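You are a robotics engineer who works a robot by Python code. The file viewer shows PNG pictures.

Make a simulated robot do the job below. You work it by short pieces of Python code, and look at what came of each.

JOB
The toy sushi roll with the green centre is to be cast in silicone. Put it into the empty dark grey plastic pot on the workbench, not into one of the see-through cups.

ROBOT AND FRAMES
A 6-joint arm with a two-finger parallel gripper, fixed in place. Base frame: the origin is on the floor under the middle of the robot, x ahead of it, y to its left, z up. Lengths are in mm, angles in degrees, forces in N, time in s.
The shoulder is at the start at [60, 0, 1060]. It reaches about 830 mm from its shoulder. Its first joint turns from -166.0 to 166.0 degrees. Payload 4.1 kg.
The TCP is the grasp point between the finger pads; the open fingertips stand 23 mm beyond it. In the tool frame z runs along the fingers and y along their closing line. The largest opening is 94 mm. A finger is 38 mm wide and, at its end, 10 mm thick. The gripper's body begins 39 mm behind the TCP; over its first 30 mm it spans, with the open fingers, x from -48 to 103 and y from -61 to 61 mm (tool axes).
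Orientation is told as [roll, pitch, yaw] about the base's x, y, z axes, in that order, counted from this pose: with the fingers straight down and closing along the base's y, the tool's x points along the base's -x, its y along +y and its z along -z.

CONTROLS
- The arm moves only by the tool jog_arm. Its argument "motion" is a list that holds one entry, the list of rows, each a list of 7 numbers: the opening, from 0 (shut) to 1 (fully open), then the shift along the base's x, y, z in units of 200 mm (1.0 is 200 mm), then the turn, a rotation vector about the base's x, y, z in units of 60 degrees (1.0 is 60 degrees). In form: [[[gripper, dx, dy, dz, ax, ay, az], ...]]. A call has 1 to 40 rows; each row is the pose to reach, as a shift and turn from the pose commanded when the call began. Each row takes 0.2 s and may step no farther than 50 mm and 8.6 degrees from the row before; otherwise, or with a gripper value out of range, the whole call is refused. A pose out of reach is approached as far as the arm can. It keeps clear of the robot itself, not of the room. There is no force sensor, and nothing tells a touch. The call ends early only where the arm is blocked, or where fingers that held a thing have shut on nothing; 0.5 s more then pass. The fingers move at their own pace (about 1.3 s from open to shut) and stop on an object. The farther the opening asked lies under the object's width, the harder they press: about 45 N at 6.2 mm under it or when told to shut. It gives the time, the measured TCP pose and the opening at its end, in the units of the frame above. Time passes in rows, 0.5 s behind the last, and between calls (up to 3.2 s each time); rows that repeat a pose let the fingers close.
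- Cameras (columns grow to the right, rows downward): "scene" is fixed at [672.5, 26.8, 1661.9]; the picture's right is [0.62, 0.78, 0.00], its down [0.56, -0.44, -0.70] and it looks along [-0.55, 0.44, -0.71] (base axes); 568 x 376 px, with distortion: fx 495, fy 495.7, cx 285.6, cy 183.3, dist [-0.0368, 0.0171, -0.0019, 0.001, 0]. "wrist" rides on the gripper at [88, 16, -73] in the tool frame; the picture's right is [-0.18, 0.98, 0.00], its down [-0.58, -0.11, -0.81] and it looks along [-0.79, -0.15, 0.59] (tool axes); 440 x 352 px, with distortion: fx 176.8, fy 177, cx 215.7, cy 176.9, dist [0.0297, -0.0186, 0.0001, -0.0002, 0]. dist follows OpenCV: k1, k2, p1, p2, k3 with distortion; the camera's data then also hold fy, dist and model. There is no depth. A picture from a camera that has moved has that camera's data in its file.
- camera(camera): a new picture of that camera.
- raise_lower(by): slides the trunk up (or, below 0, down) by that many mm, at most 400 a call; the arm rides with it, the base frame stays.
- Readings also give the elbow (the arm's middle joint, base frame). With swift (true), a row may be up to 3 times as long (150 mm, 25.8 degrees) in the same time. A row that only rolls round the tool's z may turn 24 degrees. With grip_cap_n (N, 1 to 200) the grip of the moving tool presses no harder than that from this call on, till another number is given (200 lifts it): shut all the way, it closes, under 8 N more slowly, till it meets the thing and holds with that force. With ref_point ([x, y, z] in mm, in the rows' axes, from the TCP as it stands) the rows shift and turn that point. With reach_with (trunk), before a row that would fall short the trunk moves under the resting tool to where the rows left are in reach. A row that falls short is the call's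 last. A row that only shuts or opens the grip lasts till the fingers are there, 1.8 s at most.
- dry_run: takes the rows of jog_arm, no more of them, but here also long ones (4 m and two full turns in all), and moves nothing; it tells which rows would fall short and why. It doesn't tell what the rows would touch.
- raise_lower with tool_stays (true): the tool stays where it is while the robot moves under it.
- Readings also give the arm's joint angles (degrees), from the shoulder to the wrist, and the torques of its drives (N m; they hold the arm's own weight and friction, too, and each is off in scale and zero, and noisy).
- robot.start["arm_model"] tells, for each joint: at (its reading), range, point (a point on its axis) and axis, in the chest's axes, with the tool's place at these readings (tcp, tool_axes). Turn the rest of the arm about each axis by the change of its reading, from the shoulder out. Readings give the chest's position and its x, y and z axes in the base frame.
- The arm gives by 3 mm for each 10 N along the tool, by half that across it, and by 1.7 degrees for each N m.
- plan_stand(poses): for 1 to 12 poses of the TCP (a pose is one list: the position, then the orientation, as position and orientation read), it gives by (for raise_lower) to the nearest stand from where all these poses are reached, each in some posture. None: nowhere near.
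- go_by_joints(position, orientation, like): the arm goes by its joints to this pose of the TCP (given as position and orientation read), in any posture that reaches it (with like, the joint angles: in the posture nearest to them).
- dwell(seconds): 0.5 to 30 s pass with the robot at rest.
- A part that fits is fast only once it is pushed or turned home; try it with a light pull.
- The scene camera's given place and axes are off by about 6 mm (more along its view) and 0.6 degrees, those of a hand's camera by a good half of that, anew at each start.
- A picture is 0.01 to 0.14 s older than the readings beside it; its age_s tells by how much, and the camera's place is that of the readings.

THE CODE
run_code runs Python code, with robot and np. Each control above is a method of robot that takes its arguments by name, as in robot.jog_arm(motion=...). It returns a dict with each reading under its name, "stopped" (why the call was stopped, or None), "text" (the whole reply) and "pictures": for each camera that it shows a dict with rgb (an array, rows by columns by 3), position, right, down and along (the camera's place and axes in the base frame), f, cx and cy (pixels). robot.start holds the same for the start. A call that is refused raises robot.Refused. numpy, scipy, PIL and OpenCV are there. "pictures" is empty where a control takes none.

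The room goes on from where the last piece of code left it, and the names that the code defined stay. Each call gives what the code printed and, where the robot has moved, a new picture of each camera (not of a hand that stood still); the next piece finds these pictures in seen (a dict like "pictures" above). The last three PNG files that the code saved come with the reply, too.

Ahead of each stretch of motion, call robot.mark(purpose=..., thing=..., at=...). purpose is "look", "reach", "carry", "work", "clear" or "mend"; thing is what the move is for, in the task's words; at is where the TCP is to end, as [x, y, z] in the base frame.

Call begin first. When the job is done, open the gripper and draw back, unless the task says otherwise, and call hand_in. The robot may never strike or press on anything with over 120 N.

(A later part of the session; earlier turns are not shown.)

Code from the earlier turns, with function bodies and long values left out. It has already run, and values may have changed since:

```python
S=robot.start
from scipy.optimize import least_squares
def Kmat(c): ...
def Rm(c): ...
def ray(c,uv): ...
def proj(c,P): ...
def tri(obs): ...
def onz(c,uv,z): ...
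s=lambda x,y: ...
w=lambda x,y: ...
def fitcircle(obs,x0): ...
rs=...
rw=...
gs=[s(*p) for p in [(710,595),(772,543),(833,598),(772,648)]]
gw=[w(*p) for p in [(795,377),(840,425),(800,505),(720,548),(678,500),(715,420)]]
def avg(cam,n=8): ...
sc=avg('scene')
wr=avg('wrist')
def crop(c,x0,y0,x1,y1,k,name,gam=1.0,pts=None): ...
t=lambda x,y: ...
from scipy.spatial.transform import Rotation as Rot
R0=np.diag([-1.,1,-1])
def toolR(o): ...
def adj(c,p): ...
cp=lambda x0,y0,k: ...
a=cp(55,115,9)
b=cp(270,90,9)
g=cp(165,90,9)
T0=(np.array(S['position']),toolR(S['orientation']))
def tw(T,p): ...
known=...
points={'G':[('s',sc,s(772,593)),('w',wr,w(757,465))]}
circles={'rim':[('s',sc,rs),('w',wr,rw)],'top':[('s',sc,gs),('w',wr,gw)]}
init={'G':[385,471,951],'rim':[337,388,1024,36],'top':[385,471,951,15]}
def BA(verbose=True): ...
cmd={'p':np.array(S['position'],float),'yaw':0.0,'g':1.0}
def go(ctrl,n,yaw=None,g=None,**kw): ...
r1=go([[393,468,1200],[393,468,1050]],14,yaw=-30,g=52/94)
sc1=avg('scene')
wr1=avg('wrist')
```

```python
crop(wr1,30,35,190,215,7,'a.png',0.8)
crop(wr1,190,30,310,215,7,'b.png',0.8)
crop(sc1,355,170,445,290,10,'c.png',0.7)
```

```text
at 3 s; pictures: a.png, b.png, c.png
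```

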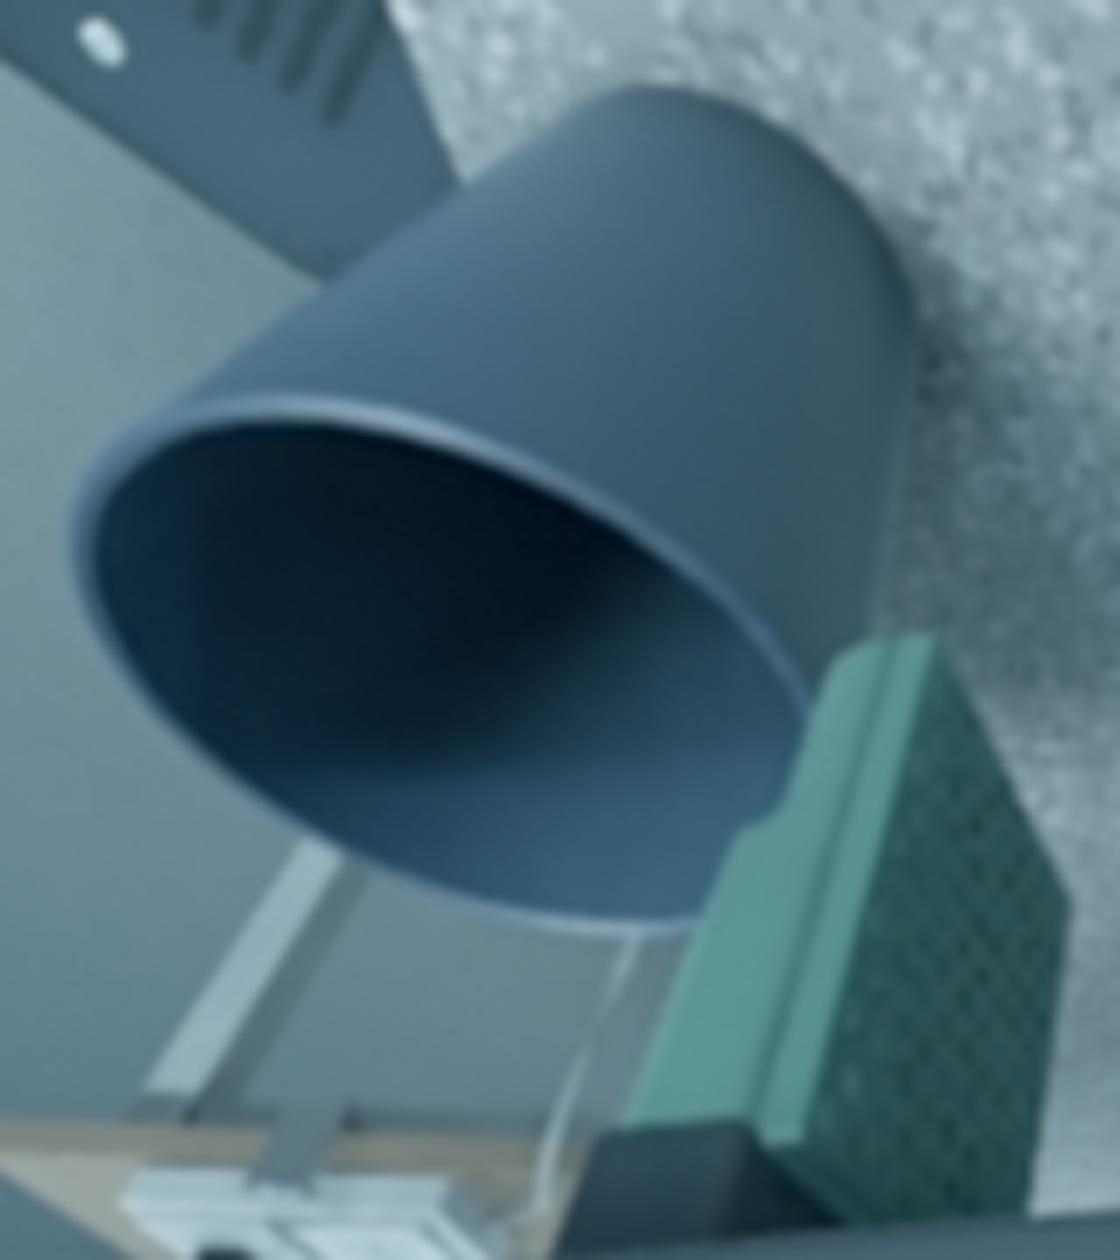

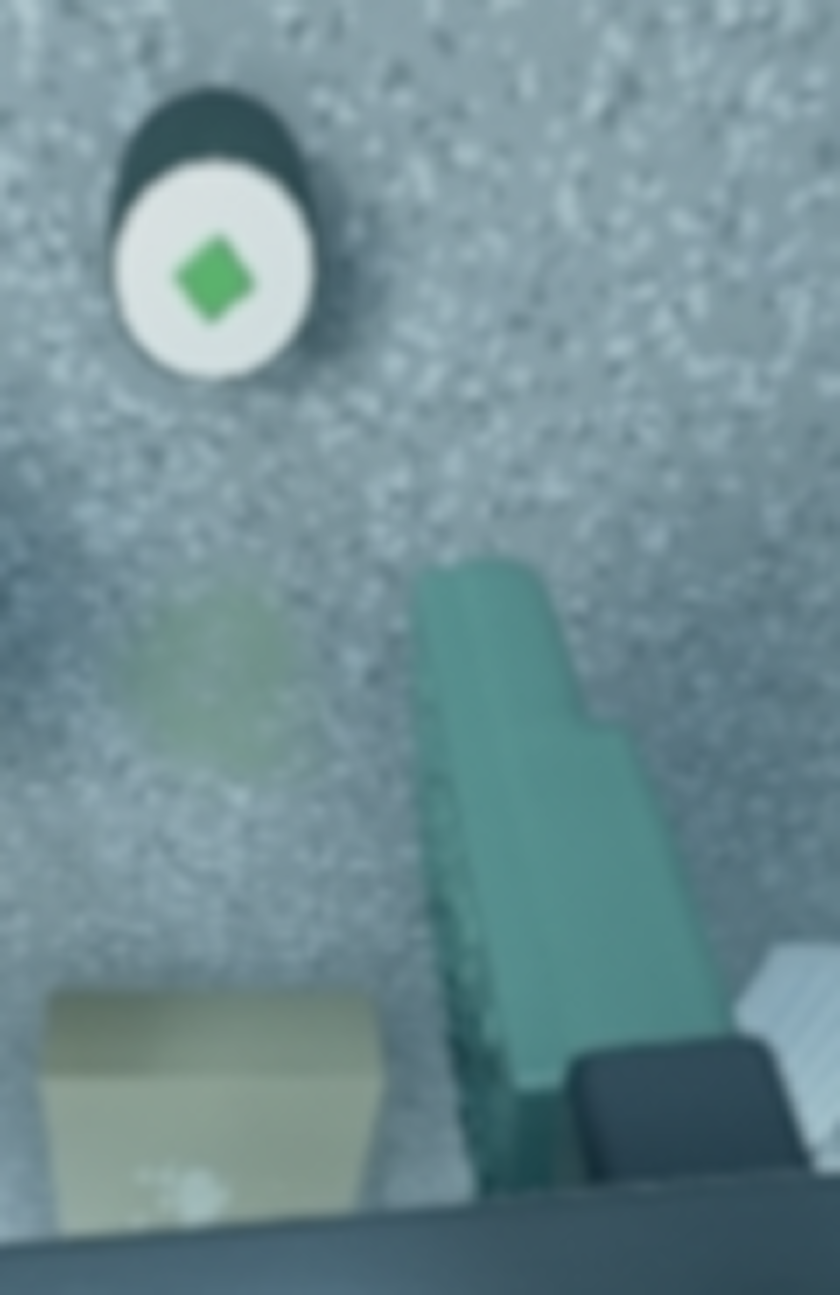

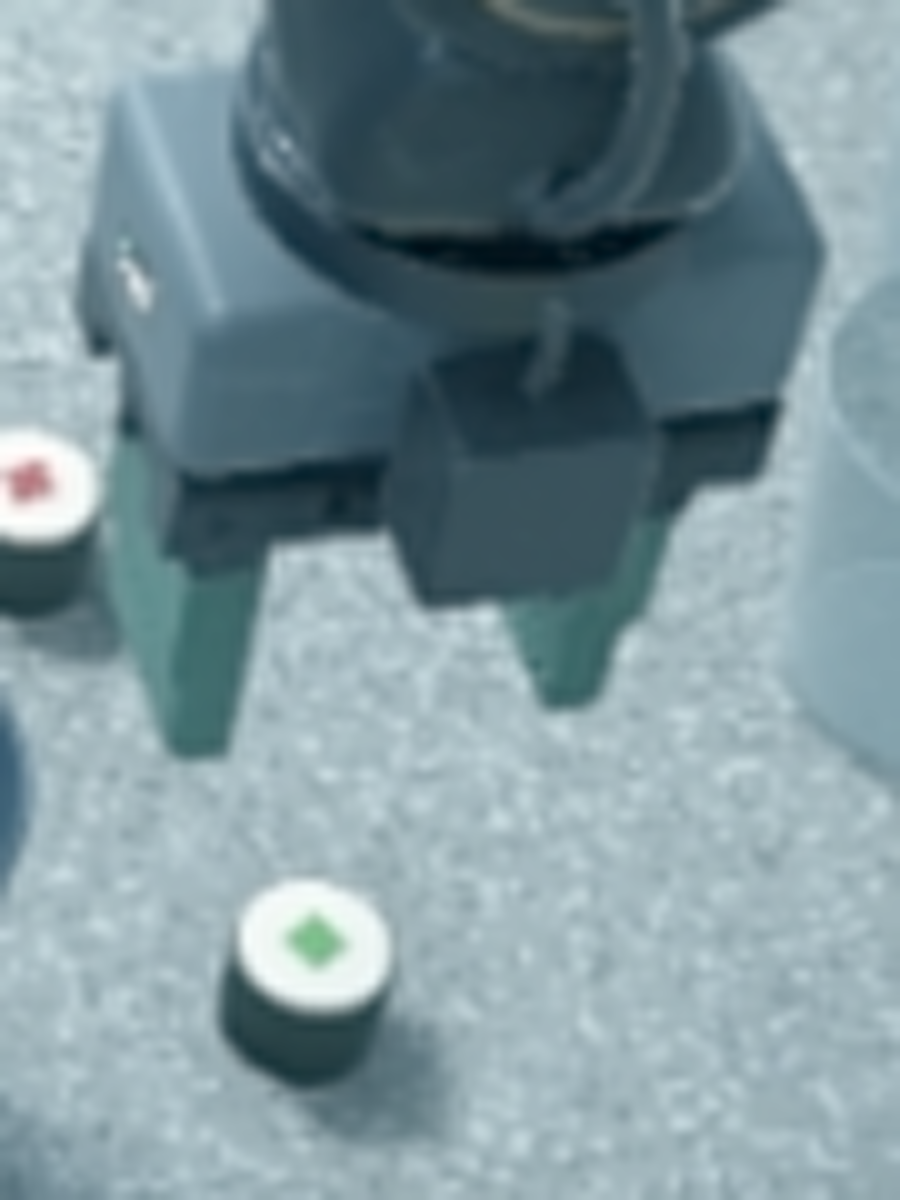

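```python
a1=cp(30,35,7);b1=cp(190,30,7);c1=cp(355,170,10)
rr=robot.camera(camera='wrist');print(rr['text'])
T1=(np.array(r1['position']),toolR(r1['orientation']))
print(T0[1].T@(wr['position']-T0[0]),T1[1].T@(wr1['position']-T1[0]))
# finger features: (kind,cam,T,opening,(sx,sy,extra,zkey),uv)
F=[('w',wr,T0,94,(1,-1,0,0),a(695,135)),('w',wr,T0,94,(-1,-1,0,0),a(925,470)),('w',wr,T0,94,(1,-1,0,1),a(420,790)),
('w',wr,T0,94,(1,1,0,0),b(167,133)),('w',wr,T0,94,(-1,1,0,0),b(98,540)),('w',wr,T0,94,(1,1,0,1),b(450,803)),
('s',sc,T0,94,(-1,-1,0,0),g(416,880)),('s',sc,T0,94,(-1,1,0,0),g(1010,552)),('s',sc,T0,94,(-1,-1,10,0),g(350,910)),('s',sc,T0,94,(1,-1,10,0),g(202,752)),('s',sc,T0,94,(-1,-1,0,1),g(366,582)),
('w',wr1,T1,51.5,(1,-1,0,0),a1(934,632)),('w',wr1,T1,51.5,(-1,-1,0,0),a1(1073,900)),('w',wr1,T1,51.5,(1,-1,0,1),a1(803,1140)),
('w',wr1,T1,51.5,(1,1,0,0),b1(416,568)),('w',wr1,T1,51.5,(1,1,0,1),b1(518,1083)),
('s',sc1,T1,51.5,(-1,-1,0,0),c1(229,756)),('s',sc1,T1,51.5,(-1,1,0,0),c1(541,712)),('s',sc1,T1,51.5,(-1,-1,10,0),c1(169,762)),('s',sc1,T1,51.5,(-1,1,10,0),c1(600,705))]
points={'G':[('s',sc,c1(316,941)),('w',wr,w(757,465)),('w',wr1,b1(215,279))]}
C={'rim':[('s',sc,rs),('w',wr,rw),('w',wr1,[a1(*p) for p in [(83,545),(120,460),(200,414),(300,405),(420,428),(560,485),(700,578),(790,685),(640,928),(500,912),(350,855),(220,770),(120,650)]])],
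 'top':[('s',sc,gs),('w',wr,gw),('w',wr1,[b1(*p) for p in [(113,268),(143,190),(215,158),(286,190),(316,268),(286,348),(213,380),(143,347)]])],
 'rb':[('s',sc,[c1(*p) for p in [(222,1015),(250,1066),(305,1085),(360,1062)]]),('w',wr1,[b1(*p) for p in [(125,160),(160,108),(215,88),(270,108),(303,160)]])],
 'pb':[('s',sc,[s(*p) for p in [(208,745),(255,810),(335,838),(415,812)]]),('w',wr,[w(*p) for p in [(350,14),(270,45),(200,130)]]),('w',wr1,[a1(*p) for p in [(650,86),(730,100),(810,152),(880,235),(913,300)]])]}
init=dict(G=[393,468,951],roll=[393,468,950,14,14.5],pot=[347,386,1021,35,29],tab=[925],fin=[19,23,-23],f=[0,0],bias=[0])
def BA(fsig=0.001):
    names=list(init);x0=np.concatenate([np.zeros(12)]+[init[n] for n in names])
    def un(x):
        i=12;o={}
        for n in names:o[n]=x[i:i+len(init[n])];i+=len(init[n])
        return o
    def mk(x):
        o=un(x)
        def cam(k,c):
            d=adj(c,x[:6] if k=='s' else x[6:12]);m=1+o['f'][int(k=='w')]/100;d['f']=c['f']*m;d['fy']=c['fy']*m;return d
        return cam
    def res(x):
        o=un(x);cam=mk(x);fi=o['fin']
        r=list(x[:6]/[4,4,8,.45,.45,.45])+list(x[6:12]/[2.5,2.5,5,.3,.3,.3])+list((fi-[19,23,-23])/[1,1,4])+list(o['f']/fsig)+list(o['bias']/1.)
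        r.append((o['G'][2]-o['roll'][2]-.5)/.7)
        for k,c,T,op,(sx,sy,e,zk),uv in F: r+=list((proj(cam(k,c),tw(T,[sx*fi[0],sy*(op/2+e+o['bias'][0]),fi[1+zk]]))[0]-uv)/.8)
        for n,ob in points.items():
            for k,c,uv in ob: r+=list((proj(cam(k,c),o[n])[0]-uv)/.5)
        ro=o['roll'];po=o['pot'];tz=o['tab'][0]
        Q={'rim':po[:4],'top':ro[:4],'rb':[ro[0],ro[1],tz,ro[4]],'pb':[po[0],po[1],tz,po[4]]}
        for n,ob in C.items():
            q=np.array(Q[n])
            for k,c,pts in ob:
                cc=cam(k,c)
                for p in pts:
                    X=onz(cc,p,q[2]);dep=(X-cc['position'])@cc['along']
                    r.append((np.linalg.norm(X[:2]-q[:2])-q[3])/(dep/c['f'])/1.)
        return np.array(r)
    o=least_squares(res,x0,x_scale='jac');sd=np.sqrt(np.diag(np.linalg.inv(o.jac.T@o.jac)))
    print('cams',np.round(o.x[:12],2),'cost',o.cost)
    for n in names: print(n,np.round(un(o.x)[n],1),np.round(un(sd)[n],1))
    print(np.round(o.fun,1))
    return mk(o.x),un(o.x)
cam,O=BA(2);cam,O=BA()
def tool(T,P): return np.round(T[1].T@(P-T[0]),1)
def onx(c,T,uv,x):
    p=T[1].T@(c['position']-T[0]);d=T[1].T@ray(c,uv);return np.round(p+d*(x-p[0])/d[0],1)
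def ontz(c,T,uv,z):
    p=T[1].T@(c['position']-T[0]);d=T[1].T@ray(c,uv);return np.round(p+d*(z-p[2])/d[2],1)
print('finger outline',[onx(cam('w',wr1),T1,b1(*p),O['fin'][0]) for p in [(535,565),(582,715),(630,728),(735,1030),(770,1040)]])
print('rail',[ontz(cam('s',sc1),T1,c1(*p),-39) for p in [(165,555),(762,478)]],[ontz(cam('w',wr1),T1,t(*p),-39) for p in [(243,657),(1010,587)]])
print('body',[onx(cam('s',sc1),T1,c1(*p),-27) for p in [(172,475),(785,395),(190,320),(826,250)]])
```

```text
taken
[ 87.70218397  14.05286959 -72.44704123] [ 87.2452941   15.84626503 -71.70358807]
cams [ 1.55 -1.65 -2.2   1.03 -0.14 -0.86  3.74  0.26  4.84 -0.13 -0.46 -0.2 ] cost 37.870666775405645
G [396.2 477.2 933.5] [0.6 0.5 1.4]
roll [396.1 477.3 933.   14.   13.9] [0.5 0.5 1.4 0.3 0.7]
pot [ 347.5  391.4 1008.6   36.4   29.2] [0.5 0.5 1.1 0.3 1. ]
tab [908.8] [2.5]
fin [ 18.6  23.4 -28.3] [0.3 0.9 1. ]
f [-1.1  1.5] [1.  0.8]
bias [0.8] [0.3]
[ 0.4 -0.4 -0.3  2.3 -0.3 -1.9  1.5  0.1  1.  -0.4 -1.5 -0.7 -0.4  0.4 -1.3 -0.5  0.8  0.8  0.1  1.7  0.2  1.5 -0.6  3.4 -1.2  0.8 -0.2  1.2  1.   1.9 -0.4
  0.4 -0.5 -0.1 -0.5  0.3  0.5 -0.6 -0.   0.2 -0.8 -1.7 -0.  -1.5  0.1 -2.6  0.3 -1.4 -0.  -2.1  1.  -0.7  0.2 -0.2  0.2 -0.7  0.5 -0.2  0.   0.1  0.2  0.2
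  0.3 -0.2 -0.2  0.4  0.1  0.3  0.6  0.1 -0.   0.1 -0.2 -0.1 -0.1 -0.1 -0.   0.2  0.6  0.  -0.2 -0.2 -0.6  0.3  0.2 -0.2  0.  -0.4 -0.3 -0.2 -0.1  0.6  0.8
  0.3 -0.2 -0.3 -0.7  0.4  0.6  0.1 -0.3 -1.2  0.   0.1 -0.4  0.1  0.3  0.2 -0.   0.2  0.1  0.2 -0.   0.1 -0.1 -0.2 -0.1  0.1  0.  -0.2 -0.1  0.1  0.  -0.2
 -0.2 -0.1  0.   0.2  0.2  0.3  0.5  0.6 -0.3  0.   0.1 -0.4 -0.5 -0.1 -0.4 -0.2  0.8]
cams [ 0.67 -1.69 -8.11  1.02 -0.23 -0.85  4.04 -0.27  6.58  0.13 -0.32 -0.23] cost 40.129313541642055
G [395.8 477.3 934.4] [0.5 0.5 1.4]
roll [395.9 477.4 933.8  13.9  13.9] [0.5 0.5 1.4 0.3 0.7]
pot [ 347.4  391.7 1009.    36.5   29.2] [0.5 0.5 1.  0.2 1. ]
tab [909.7] [2.5]
fin [ 18.5  23.3 -27.9] [0.2 0.9 1. ]
f [-0.  0.] [0. 0.]
bias [0.7] [0.3]
[ 0.2 -0.4 -1.   2.3 -0.5 -1.9  1.6 -0.1  1.3  0.4 -1.1 -0.8 -0.5  0.3 -1.2 -0.   0.   0.7  0.1  1.8  0.4  1.8 -0.7  3.3 -1.3  0.9 -0.2  1.1  0.8  2.3 -0.5
  0.4 -0.7 -0.3 -0.5  0.3  0.3 -0.6 -0.   0.3 -0.6 -1.7  0.2 -1.3 -0.  -2.8  0.3 -1.6  0.1 -2.3  1.  -0.7  0.4 -0.1  0.4 -0.7  0.7 -0.1  0.2  0.2  0.  -0.1
  0.4 -0.2 -0.3  0.2 -0.   0.2  0.5  0.1 -0.1  0.  -0.2 -0.1 -0.1 -0.2 -0.1  0.2  0.5 -0.  -0.2 -0.1 -0.6  0.2  0.2 -0.2  0.1 -0.4 -0.3 -0.4 -0.2  0.5  0.8
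  0.4 -0.  -0.1 -0.8  0.4  0.8  0.4 -0.2 -1.2  0.1 -0.  -0.5  0.2  0.4  0.4  0.1  0.2 -0.   0.2 -0.   0.1 -0.1 -0.3 -0.1  0.1 -0.  -0.3 -0.1  0.1  0.1 -0.2
 -0.2 -0.1 -0.   0.1  0.2  0.1  0.3  0.5 -0.4  0.2  0.3 -0.2 -0.3  0.  -0.3 -0.3  0.5]
finger outline [array([18.5, 36.3, 20.9]), array([18.5, 36.5,  2.7]), array([18.5, 39.4,  0.7]), array([ 18.5,  39.8, -25.6]), array([ 18.5,  41.4, -26.5])]
rail [array([-23.7, -45.6, -39. ]), array([-24.3,  48.2, -39. ])] [array([ 25.4, -45.9, -39. ]), array([ 25.4,  47.8, -39. ])]
body [array([-27. , -48.3, -62.1]), array([-27. ,  45.8, -61.9]), array([-27. , -50.1, -96.5]), array([-27. ,  44.8, -93.9])]
at 3 s; pictures: none, as the robot has not moved
```

```python
robot.mark(purpose='reach',thing='toy sushi roll with the green centre',at=[396,477.3,945])
r2=go([[394.2,478.3,1025],[394.2,478.3,990],[394.2,478.3,945]],8,g=48/94)
sc2=avg('scene',4);wr2=avg('wrist',4)
crop(wr2,130,90,310,230,7,'a.png',0.8)
crop(sc2,300,190,440,305,8,'c.png',0.7)
```

```text
time_s: 5.5
position: [395.3, 475.6, 946.0]
orientation: [-0.2, 0.0, -30.0]
gripper_width: 48.0
joint angles: [-55.0, 50.1, 0.0, 65.0, -0.1, 65.2, 85.0]
joint torques: [-0.03, -18.09, -0.09, -6.57, -0.03, 0.1, 0.09]
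elbow: [212.5, 217.9, 1230.8]
joints allow a turn about the tool's z of: [80.0, -250.0]
trunk travel left (down, up): [-490.0, 100.0]
chest position: [1.8, 1.0, 1059.2]
chest axes: [[1.0, 0.0, 0.0], [0.0, 1.0, -0.0001], [0.0, 0.0001, 1.0]] None
at 5 s; pictures: scene, wrist, a.png, c.png
```

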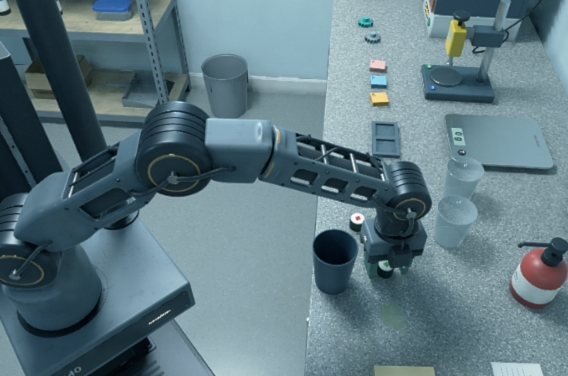

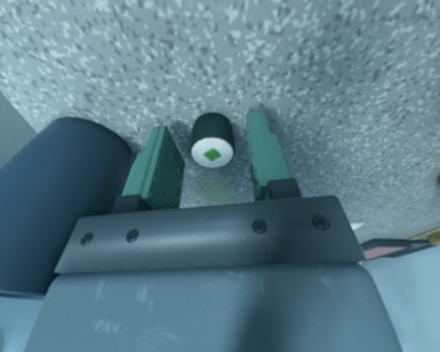

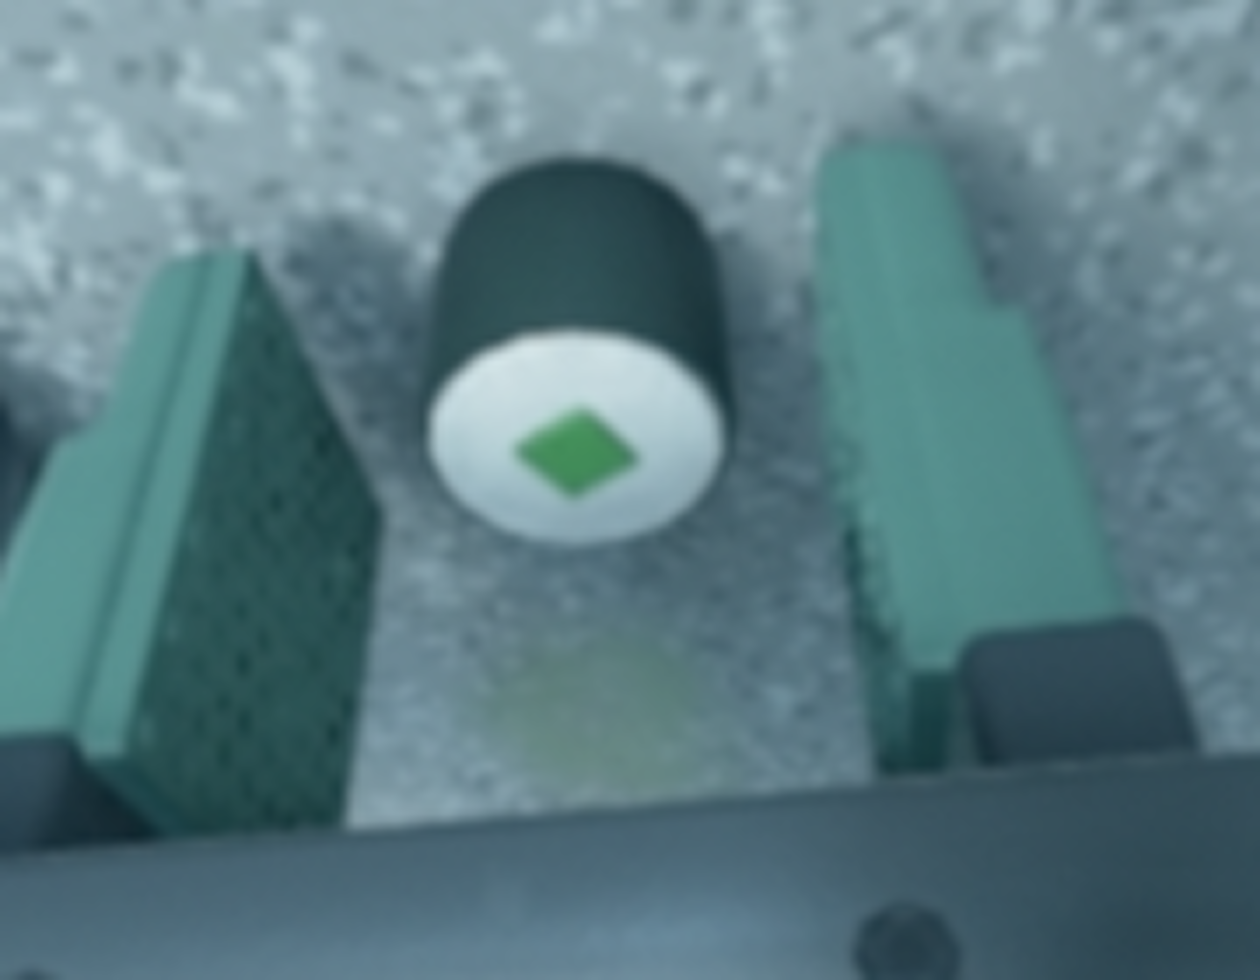

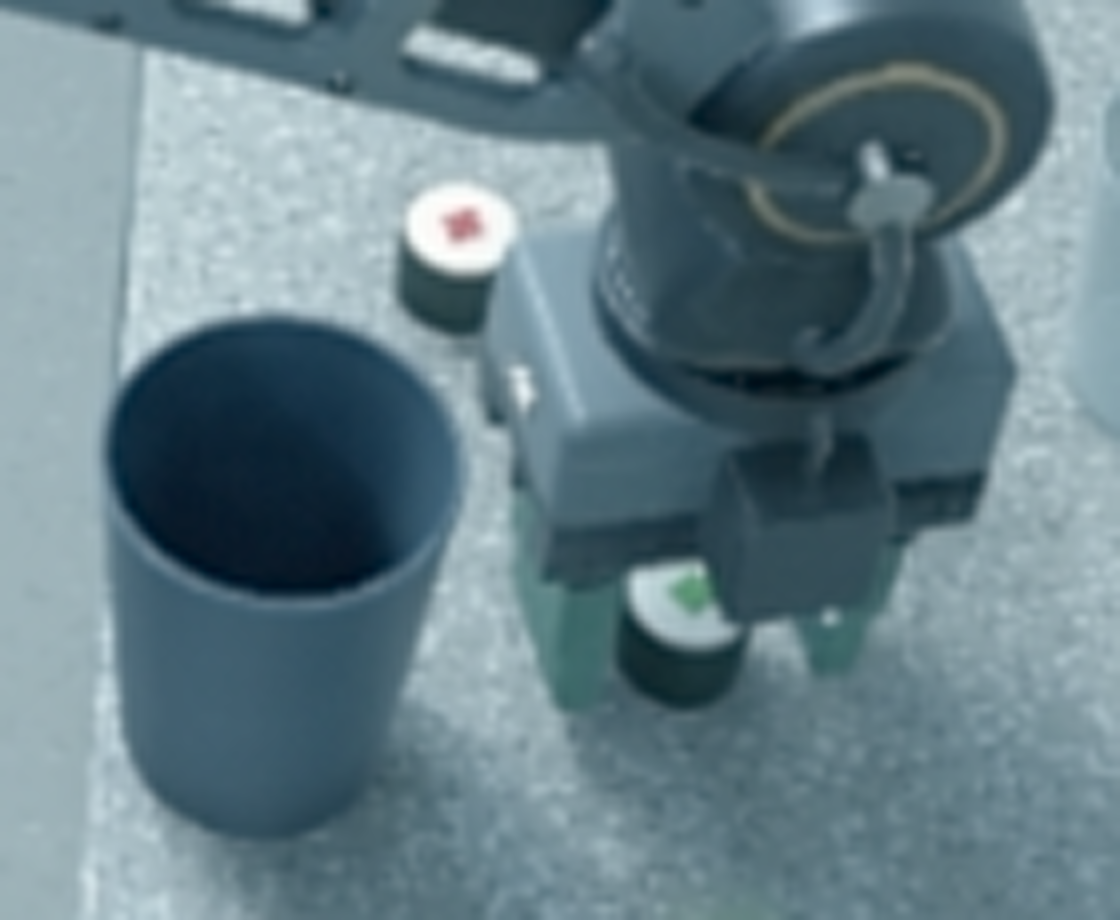

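```python
a2=cp(130,90,7);c2=cp(300,190,8)
T2=(np.array(r2['position']),toolR(r2['orientation']))
print(T2[1].T@(wr2['position']-T2[0]))
points['G'].append(('w',wr2,a2(577,454)))
C['top'].append(('w',wr2,[a2(*p) for p in [(429,437),(470,362),(577,330),(682,362),(725,437),(680,513),(575,546),(475,514)]]))
C['rb'].append(('w',wr2,[a2(*p) for p in [(455,225),(505,175),(578,157),(655,175),(703,228)]]))
F+=[('s',sc2,T2,48,(-1,1,0,0),c2(812,677)),('s',sc2,T2,48,(-1,-1,10,0),c2(558,717)),('w',wr2,T2,48,(1,-1,0,0),a2(249,249)),('w',wr2,T2,48,(-1,-1,0,0),a2(386,512)),('w',wr2,T2,48,(1,1,0,0),a2(820,150))]
cam,O=BA(1)
print(tool(T2,O['roll'][:3]))
```

```text
[ 90.32177826  16.18594407 -73.3569464 ]
cams [ 2.1  -0.83 -5.88  0.95 -0.09 -0.91  3.74  0.48  4.65 -0.03 -0.43 -0.14] cost 58.133667530022116
G [396.  476.9 934.2] [0.4 0.4 1.1]
roll [395.9 477.1 933.7  14.2  13.9] [0.4 0.4 1.1 0.2 0.5]
pot [ 347.4  391.1 1009.1   36.5   28.7] [0.4 0.5 1.  0.2 0.7]
tab [908.] [1.5]
fin [ 18.7  23.4 -28.8] [0.2 0.9 1. ]
f [-0.7  1.2] [0.7 0.6]
bias [1.] [0.2]
[ 0.5 -0.2 -0.7  2.1 -0.2 -2.   1.5  0.2  0.9 -0.1 -1.4 -0.5 -0.3  0.4 -1.4 -0.7  1.2  1.   0.1  1.8 -0.8  1.7 -1.2  3.1 -1.5  1.  -1.1  1.3  0.5  2.6 -0.5
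  0.5 -0.4  0.  -0.4  0.4  0.6 -0.6  0.   0.2 -1.  -1.7 -0.9 -1.4 -0.5 -3.1  0.1 -1.  -1.  -1.5  0.9 -0.7  0.3  0.1  0.3 -0.7  0.6  0.1  0.1  0.1  0.  -0.9
 -0.2  1.   1.5 -0.2  1.3 -3.   3.7  0.2 -0.   0.2  0.3 -0.4  0.1  0.1 -0.2  0.2 -0.   0.2  0.4  0.  -0.1  0.1 -0.1 -0.  -0.  -0.1 -0.1  0.2  0.5 -0.  -0.2
 -0.2 -0.7  0.2  0.1 -0.3 -0.1 -0.5 -0.4 -0.2 -0.1  0.6  0.8  0.3 -0.1 -0.2 -0.7  0.5  0.7  0.3 -0.2 -1.1  0.  -0.3 -0.6  0.3  0.2  0.1 -0.1  0.2  0.1  0.2
 -0.4 -0.2 -0.3 -0.4 -0.2  0.  -0.2 -0.5 -0.1  0.2  0.5  0.2 -0.3 -0.2  0.9  0.3 -0.2 -0.2 -0.3 -0.3 -0.4 -0.5 -0.4 -0.1  0.3  0.4  0.2  0.1  0.4  0.2  0.4
  0.3  0.4 -0.4  0.1  0.2 -0.4 -0.3 -0.1 -0.5 -0.3  0.8]
[ 0.3  1.6 12.3]
at 5 s; pictures: none, as the robot has not moved
```

```python
r=robot.jog_arm(motion=[[[0,0,0,0,0,0,0]]],grip_cap_n=15);cmd['g']=0;print(r['gripper_width'],r['position'],r['stopped'])
if 23<r['gripper_width']<33:
    robot.mark(purpose='carry',thing='toy sushi roll with the green centre, into the dark grey pot',at=[347.4,391.1,1016])
    r3=go([[394.2,478.3,1020],[394.2,478.3,1090],[394.2,478.3,1100],[346,392.8,1095],[346,392.8,1044]],14)
    sc3=avg('scene',6);wr3=avg('wrist',6)
    crop(wr3,130,60,300,220,7,'a.png',0.7)
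    crop(sc3,290,170,400,300,9,'c.png',0.7)
```

```text
28.4 [395.2, 476.0, 945.9] None
time_s: 9.9
position: [366.4, 426.6, 1081.6]
orientation: [0.2, -0.1, -29.9]
gripper_width: 16.7
joint angles: [-54.3, 30.6, 0.0, 74.1, -0.1, 75.1, 84.2]
joint torques: [-0.38, -15.6, -0.2, -6.43, -0.09, 0.03, 0.05]
elbow: [173.2, 155.0, 1312.0]
joints allow a turn about the tool's z of: [80.0, -250.0]
trunk travel left (down, up): [-490.0, 100.0]
chest position: [1.9, 1.0, 1059.2]
chest axes: [[1.0, 0.0, -0.0001], [0.0, 1.0, -0.0002], [0.0001, 0.0002, 1.0]]
stopped in row 10: the held thing left the tool; the commanded pose is now the measured one stopped in row 10: the held thing left the tool; the commanded pose is now the measured one
at 10 s; pictures: scene, wrist, a.png, c.png
```

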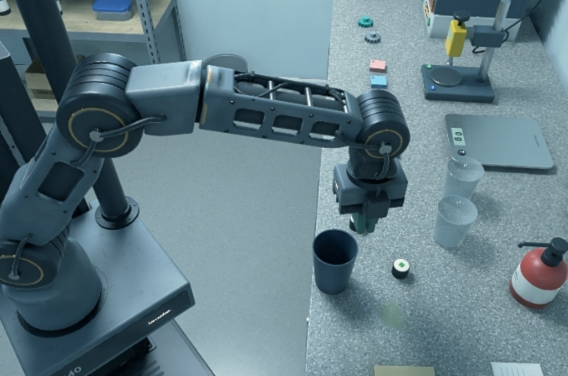

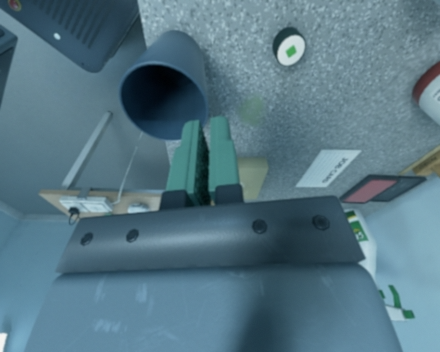

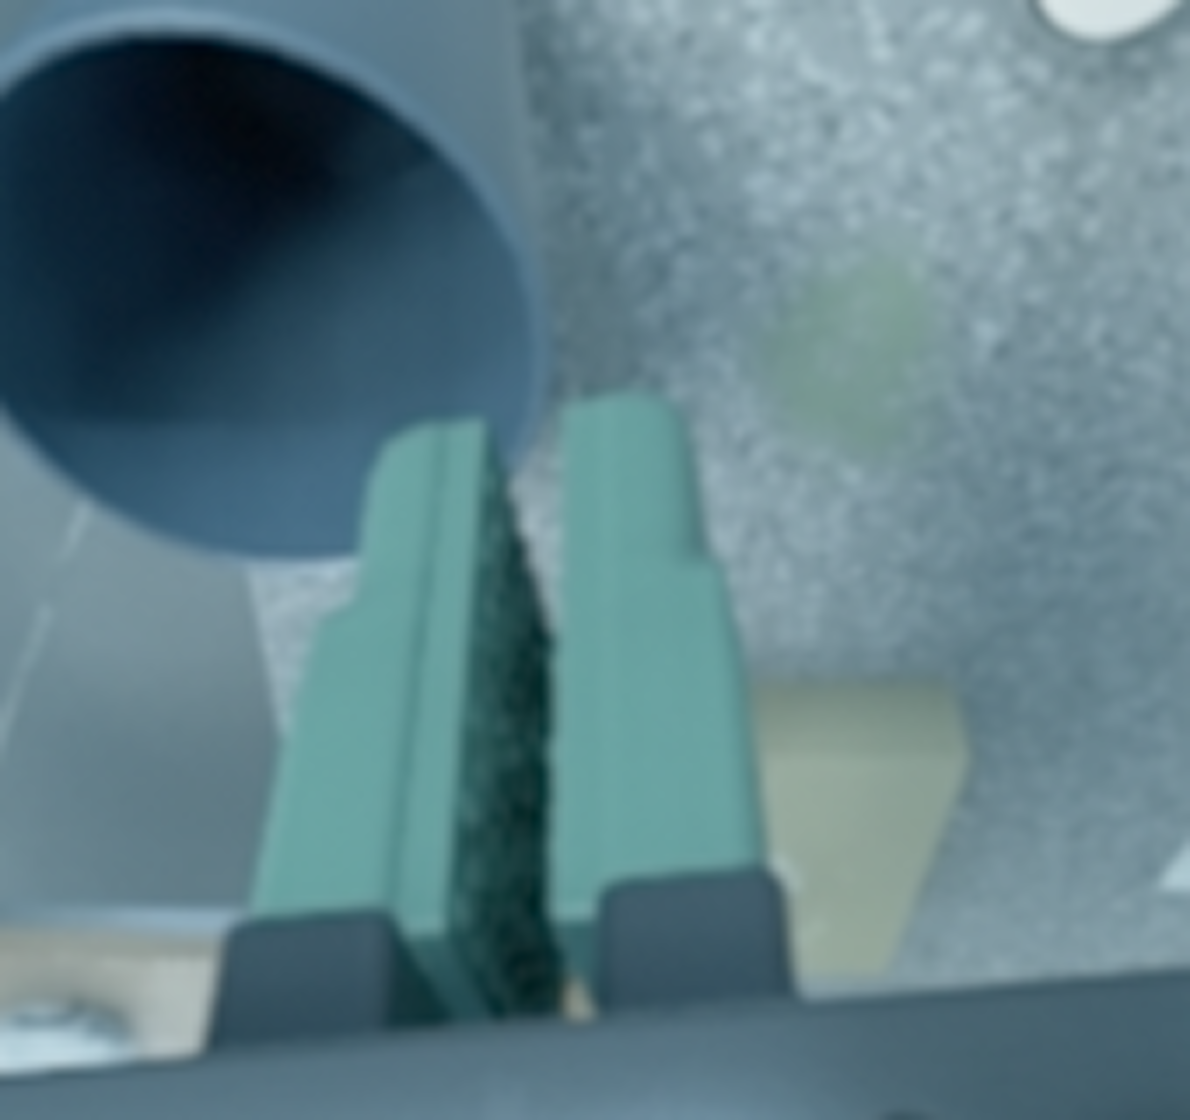

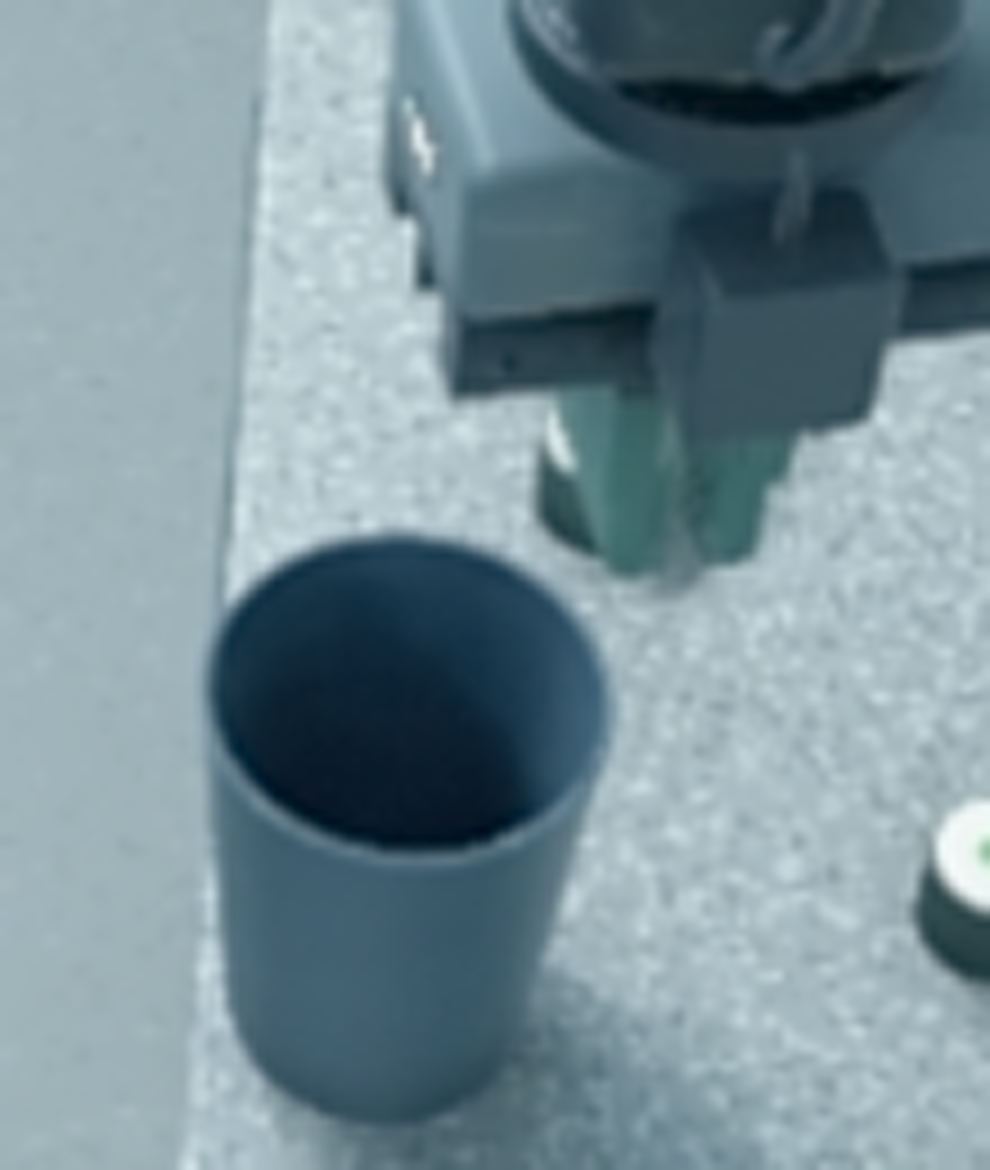

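```python
sc3=avg('scene',6);wr3=avg('wrist',6)
print(wr3['position'],seen['wrist']['position'],r3['pictures'].keys())
crop(wr3,110,15,320,150,6,'a.png',0.8)
crop(sc3,300,190,440,305,8,'c.png',0.7)
if 'wrist' in r['pictures']: crop(r['pictures']['wrist'],130,90,310,230,7,'b.png',0.8)
```

```text
[ 299.7  485.1 1155.2] [ 299.7  485.1 1155.2] dict_keys([])
at 10 s; pictures: a.png, c.png
```

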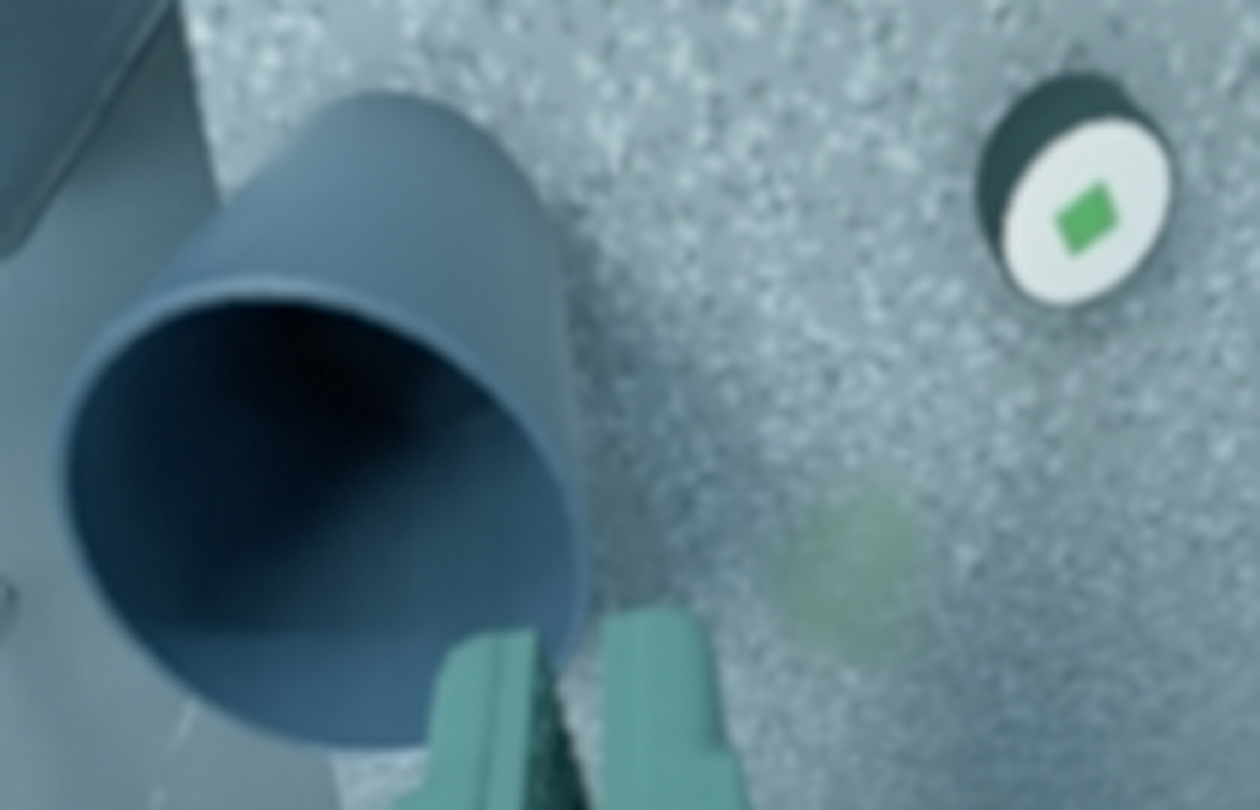

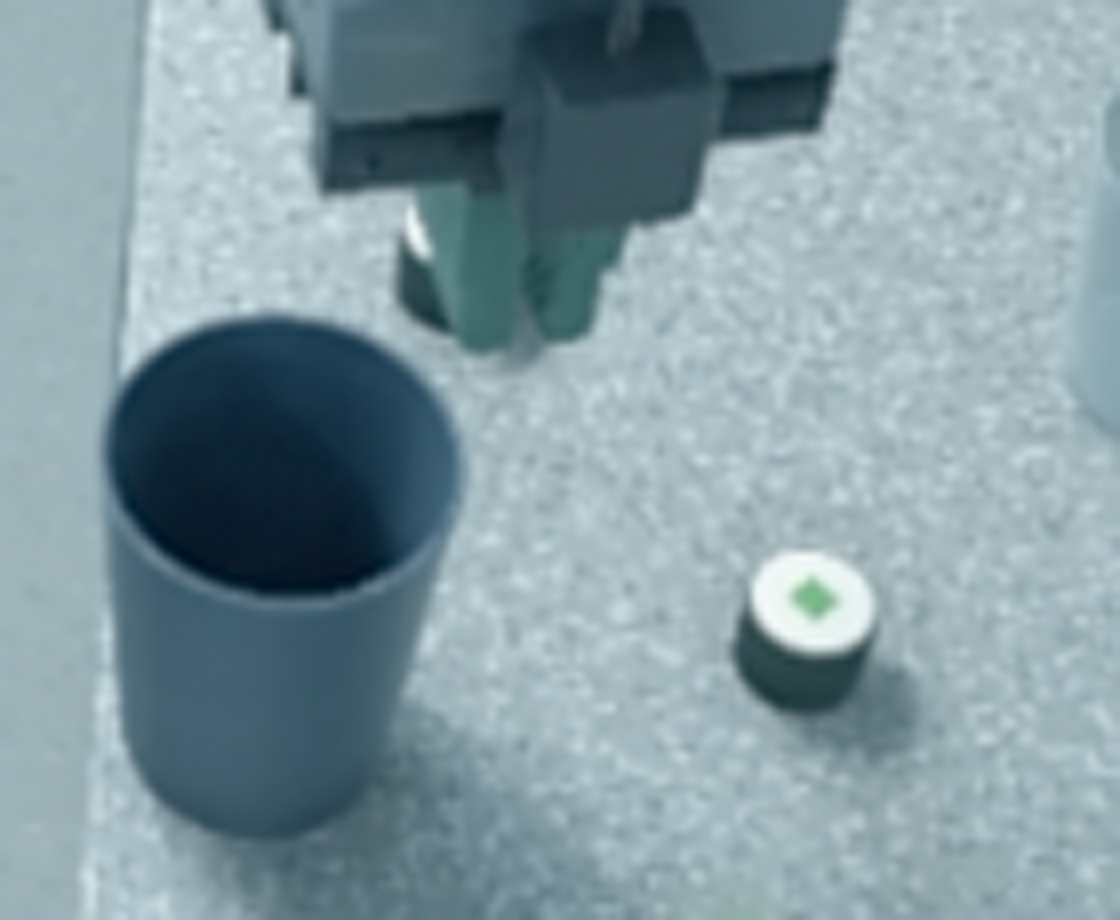

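```python
a3=cp(110,15,6)
T3=(np.array(r3['position']),toolR(r3['orientation']))
print(T3[1].T@(wr3['position']-T3[0]))
rim3=[a3(*p) for p in [(60,470),(90,380),(170,310),(270,288),(380,308),(480,375),(555,475),(585,580),(570,660),(370,746),(260,722),(150,650),(85,565)]]
print(fitcircle([(cam('w',wr3),rim3),(cam('s',sc),rs)],O['pot'][:4]))
C['rim'].append(('w',wr3,rim3))
cam,O=BA(1)
print(tri([(cam('s',sc3),c2(814,599)),(cam('w',wr3),a3(1087,219))]))
print(onz(cam('s',sc3),c2(814,599),O['G'][2]),onz(cam('w',wr3),a3(1087,219),O['G'][2]))
s1=cp(290,130,6)
for z in (1000,1010,1020): print([np.round(onz(cam('s',sc),s1(*p),z)) for p in [(1007,480),(888,470),(1127,495)]])
print(onz(cam('s',sc),s1(945,645),908), 'red',onz(cam('s',sc),s(542,226),934))
```

```text
[ 86.85495728  17.72166266 -73.69029155]
(array([ 347.77800479,  391.91273492, 1008.74192749,   36.52294031]), array([-0.1, -0.9, -0.8, -0.3,  0.2, -0.3, -0.2,  1. ,  2.3, -0.6, -0.6, -0.6, -0.2,  1.2,  0.7,  0.7,  0.8, -0.3, -0.8, -0.6, -0.8, -0.4, -0. ,  0.2,  0.6]))
cams [ 1.05 -1.26 -6.09  0.99 -0.2  -0.92  3.62  0.42  4.95 -0.01 -0.48 -0.18] cost 67.82862098368064
G [396.1 476.9 934.3] [0.4 0.4 1.1]
roll [395.9 477.1 933.8  14.1  13.8] [0.4 0.4 1.1 0.2 0.5]
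pot [ 348.   391.8 1009.3   36.4   28.4] [0.4 0.4 1.  0.2 0.7]
tab [908.1] [1.5]
fin [ 18.7  23.4 -28.7] [0.2 0.9 1. ]
f [-0.4  1.2] [0.7 0.6]
bias [0.8] [0.2]
[ 0.3 -0.3 -0.8  2.2 -0.4 -2.   1.4  0.2  1.  -0.  -1.6 -0.6 -0.3  0.4 -1.4 -0.4  1.2  0.8  0.1  1.7 -0.8  1.7 -1.2  3.1 -1.4  1.1 -1.1  1.3  0.4  2.8 -0.6
  0.4 -0.4 -0.1 -0.5  0.3  0.6 -0.8 -0.   0.2 -1.  -1.7 -1.  -1.4 -0.5 -2.9  0.1 -1.1 -1.  -1.4  0.8 -0.8  0.3 -0.1  0.3 -0.8  0.6 -0.1  0.1 -0.1  0.1 -1.
 -0.2  1.1  1.5 -0.1  1.3 -3.1  3.7  0.   0.1  0.   0.1 -0.5 -0.1  0.3  0.   0.6  0.3  0.3  0.5 -0.1 -0.4 -0.2 -0.4 -0.2  0.   0.1  0.3  0.3  0.5 -0.2 -0.5
 -0.4 -0.8  0.2  0.3  0.   0.4 -0.1 -0.1  0.3  0.3  0.8  0.8  0.2 -0.5 -0.8 -1.3  0.4  0.8  0.6  0.2 -0.6 -0.4 -1.1 -0.7  0.1  0.8  0.2  0.1  1.3  2.2 -1.1
 -1.2 -1.2 -0.7 -0.1 -0.2 -0.4  0.2  0.1  0.2  0.1  0.3  0.  -0.  -0.4 -0.3 -0.4 -0.4 -0.2  0.2 -0.  -0.4 -0.   0.3  0.6  0.2 -0.4 -0.4  0.8  0.2 -0.3 -0.3
 -0.3 -0.2 -0.5 -0.7 -0.6 -0.2  0.3  0.5  0.3  0.2  0.4  0.2  0.8  0.6  0.5 -0.5  0.3  0.5 -0.  -0.2 -0.2 -0.7 -0.6  0.6]
(array([415.02099716, 497.32482487, 934.77923612]), [np.float64(1.1763407076702845), np.float64(1.176340707670388)])
[414.36354315 496.46067037 934.31148999] [416.07070473 498.30113049 934.31148999]
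[array([ 423.,  620., 1000.]), array([ 398.,  595., 1000.]), array([ 450.,  642., 1000.])]
[array([ 427.,  611., 1010.]), array([ 402.,  587., 1010.]), array([ 453.,  633., 1010.])]
[array([ 431.,  602., 1020.]), array([ 406.,  578., 1020.]), array([ 456.,  624., 1020.])]
[419.05041054 629.04534854 908.        ] red [287.62139056 512.85817788 934.        ]
at 10 s; pictures: none, as the robot has not moved
```

```python
cmd.update(p=np.array(r3['position']),yaw=-30,g=50/94)
robot.mark(purpose='mend',thing='toy sushi roll with the green centre (slipped, grip anew)',at=[415,497,935.5])
r4=go([[415,497,1085],[415,497,1030],[415,497,935.5]],11)
wr4=avg('wrist',2)
crop(wr4,130,90,310,230,7,'a.png',0.8)
```

```text
time_s: 13.1
position: [413.7, 497.2, 935.2]
orientation: [0.1, -0.2, -29.9]
gripper_width: 50.4
joint angles: [-54.5, 57.4, 0.0, 53.2, -0.2, 69.3, 84.5]
joint torques: [-0.01, -19.55, 0.2, -6.46, -0.05, -0.1, 0.01]
elbow: [223.8, 230.1, 1195.5]
joints allow a turn about the tool's z of: [80.0, -250.0]
trunk travel left (down, up): [-490.0, 100.0]
chest position: [1.8, 1.0, 1059.2]
chest axes: [[1.0, 0.0, 0.0001], [0.0, 1.0, -0.0001], [-0.0001, 0.0001, 1.0]] None
at 13 s; pictures: scene, wrist, a.png
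```

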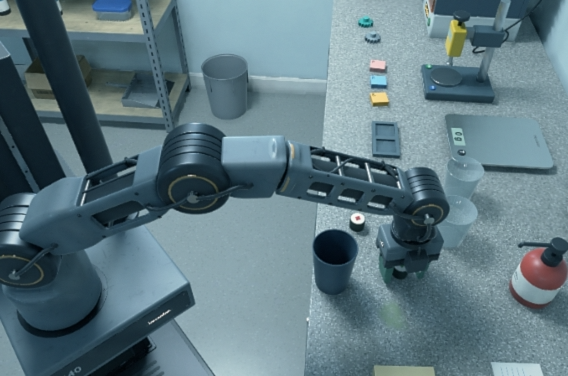

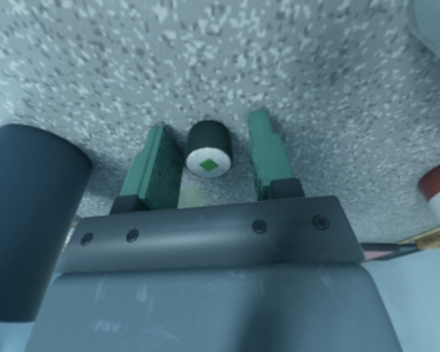

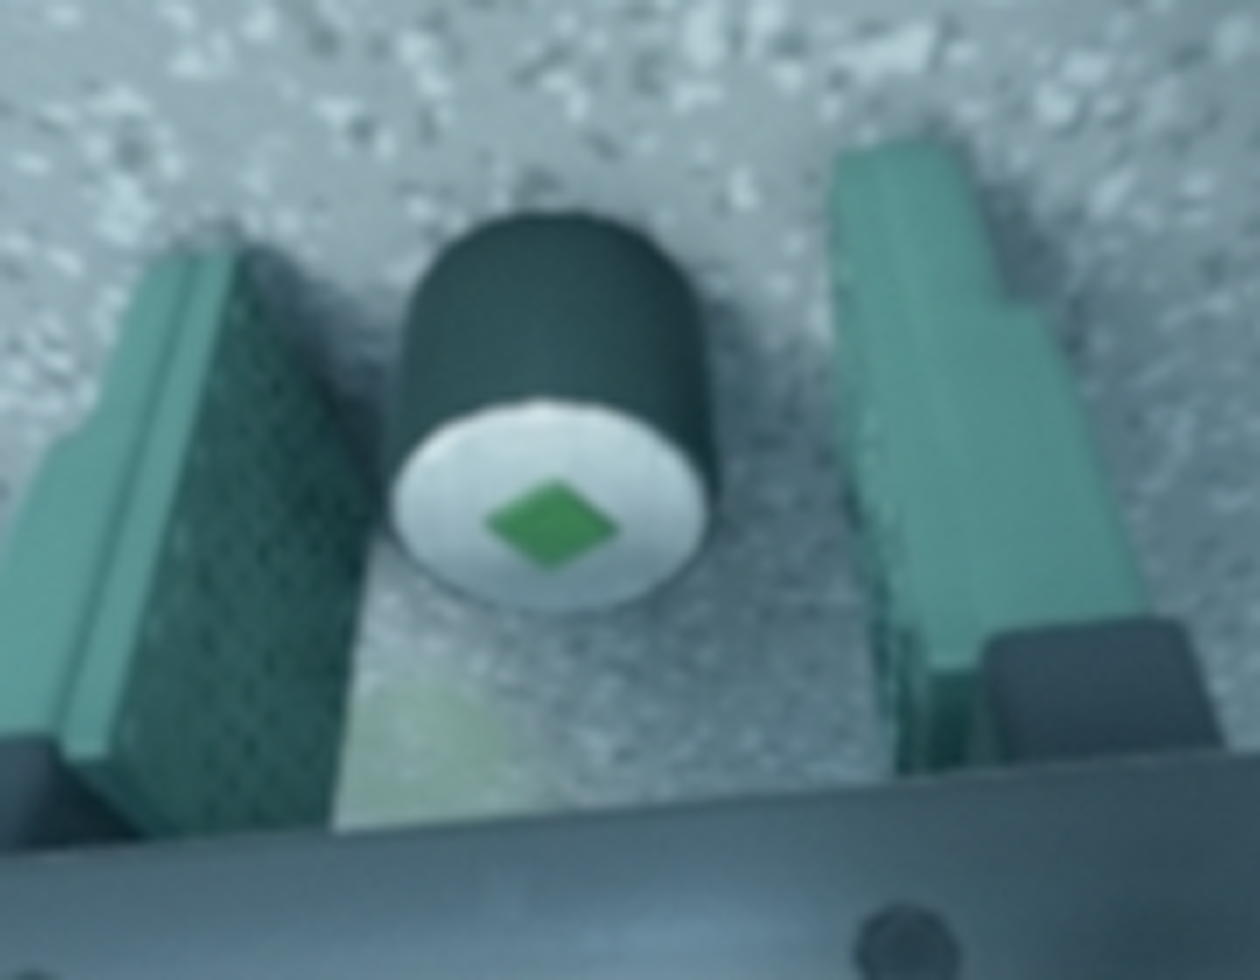

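```python
def green(c):
    a=c['rgb'].astype(float)[135:195,190:235]
    m=(a[...,1]-a[...,2]>25)&(a[...,1]-a[...,0]>40)
    ys,xs=np.nonzero(m);return (round(xs.mean()+190,2),round(ys.mean()+135,2),int(m.sum())) if m.any() else None
print(green(wr4))
r=robot.jog_arm(motion=[[[0,0,0,0,0,0,0]]],grip_cap_n=30);cmd['g']=0;print(r['time_s'],r['gripper_width'],r['position'],r['stopped'])
wa=avg('wrist',1);print(green(wa))
robot.mark(purpose='carry',thing='toy sushi roll with the green centre, into the dark grey pot',at=[348,391.6,1017])
r5=go([[415,497,965]],4)
wb=avg('wrist',1);print(green(wb))
crop(wa,130,90,310,230,6,'a.png',0.8);crop(wb,130,90,310,230,6,'b.png',0.8)
```

```text
(np.float64(208.28), np.float64(164.36), 94)
14.5 28.5 [413.8, 497.4, 936.2] None
(np.float64(209.58), np.float64(163.23), 66)
time_s: 15.7
position: [415.7, 499.3, 964.5]
orientation: [0.1, -0.2, -29.9]
gripper_width: 28.5
joint angles: [-54.5, 55.6, 0.0, 51.4, -0.2, 72.9, 84.5]
joint torques: [0.25, -20.1, -0.1, -6.05, -0.08, 0.04, 0.08]
elbow: [221.8, 228.6, 1205.9]
joints allow a turn about the tool's z of: [80.0, -250.0]
trunk travel left (down, up): [-490.0, 100.0]
chest position: [1.8, 1.0, 1059.2]
chest axes: [[1.0, 0.0, 0.0], [0.0, 1.0, -0.0002], [0.0, 0.0002, 1.0]] None
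(np.float64(209.82), np.float64(163.32), 66)
at 16 s; pictures: scene, wrist, a.png, b.png
```

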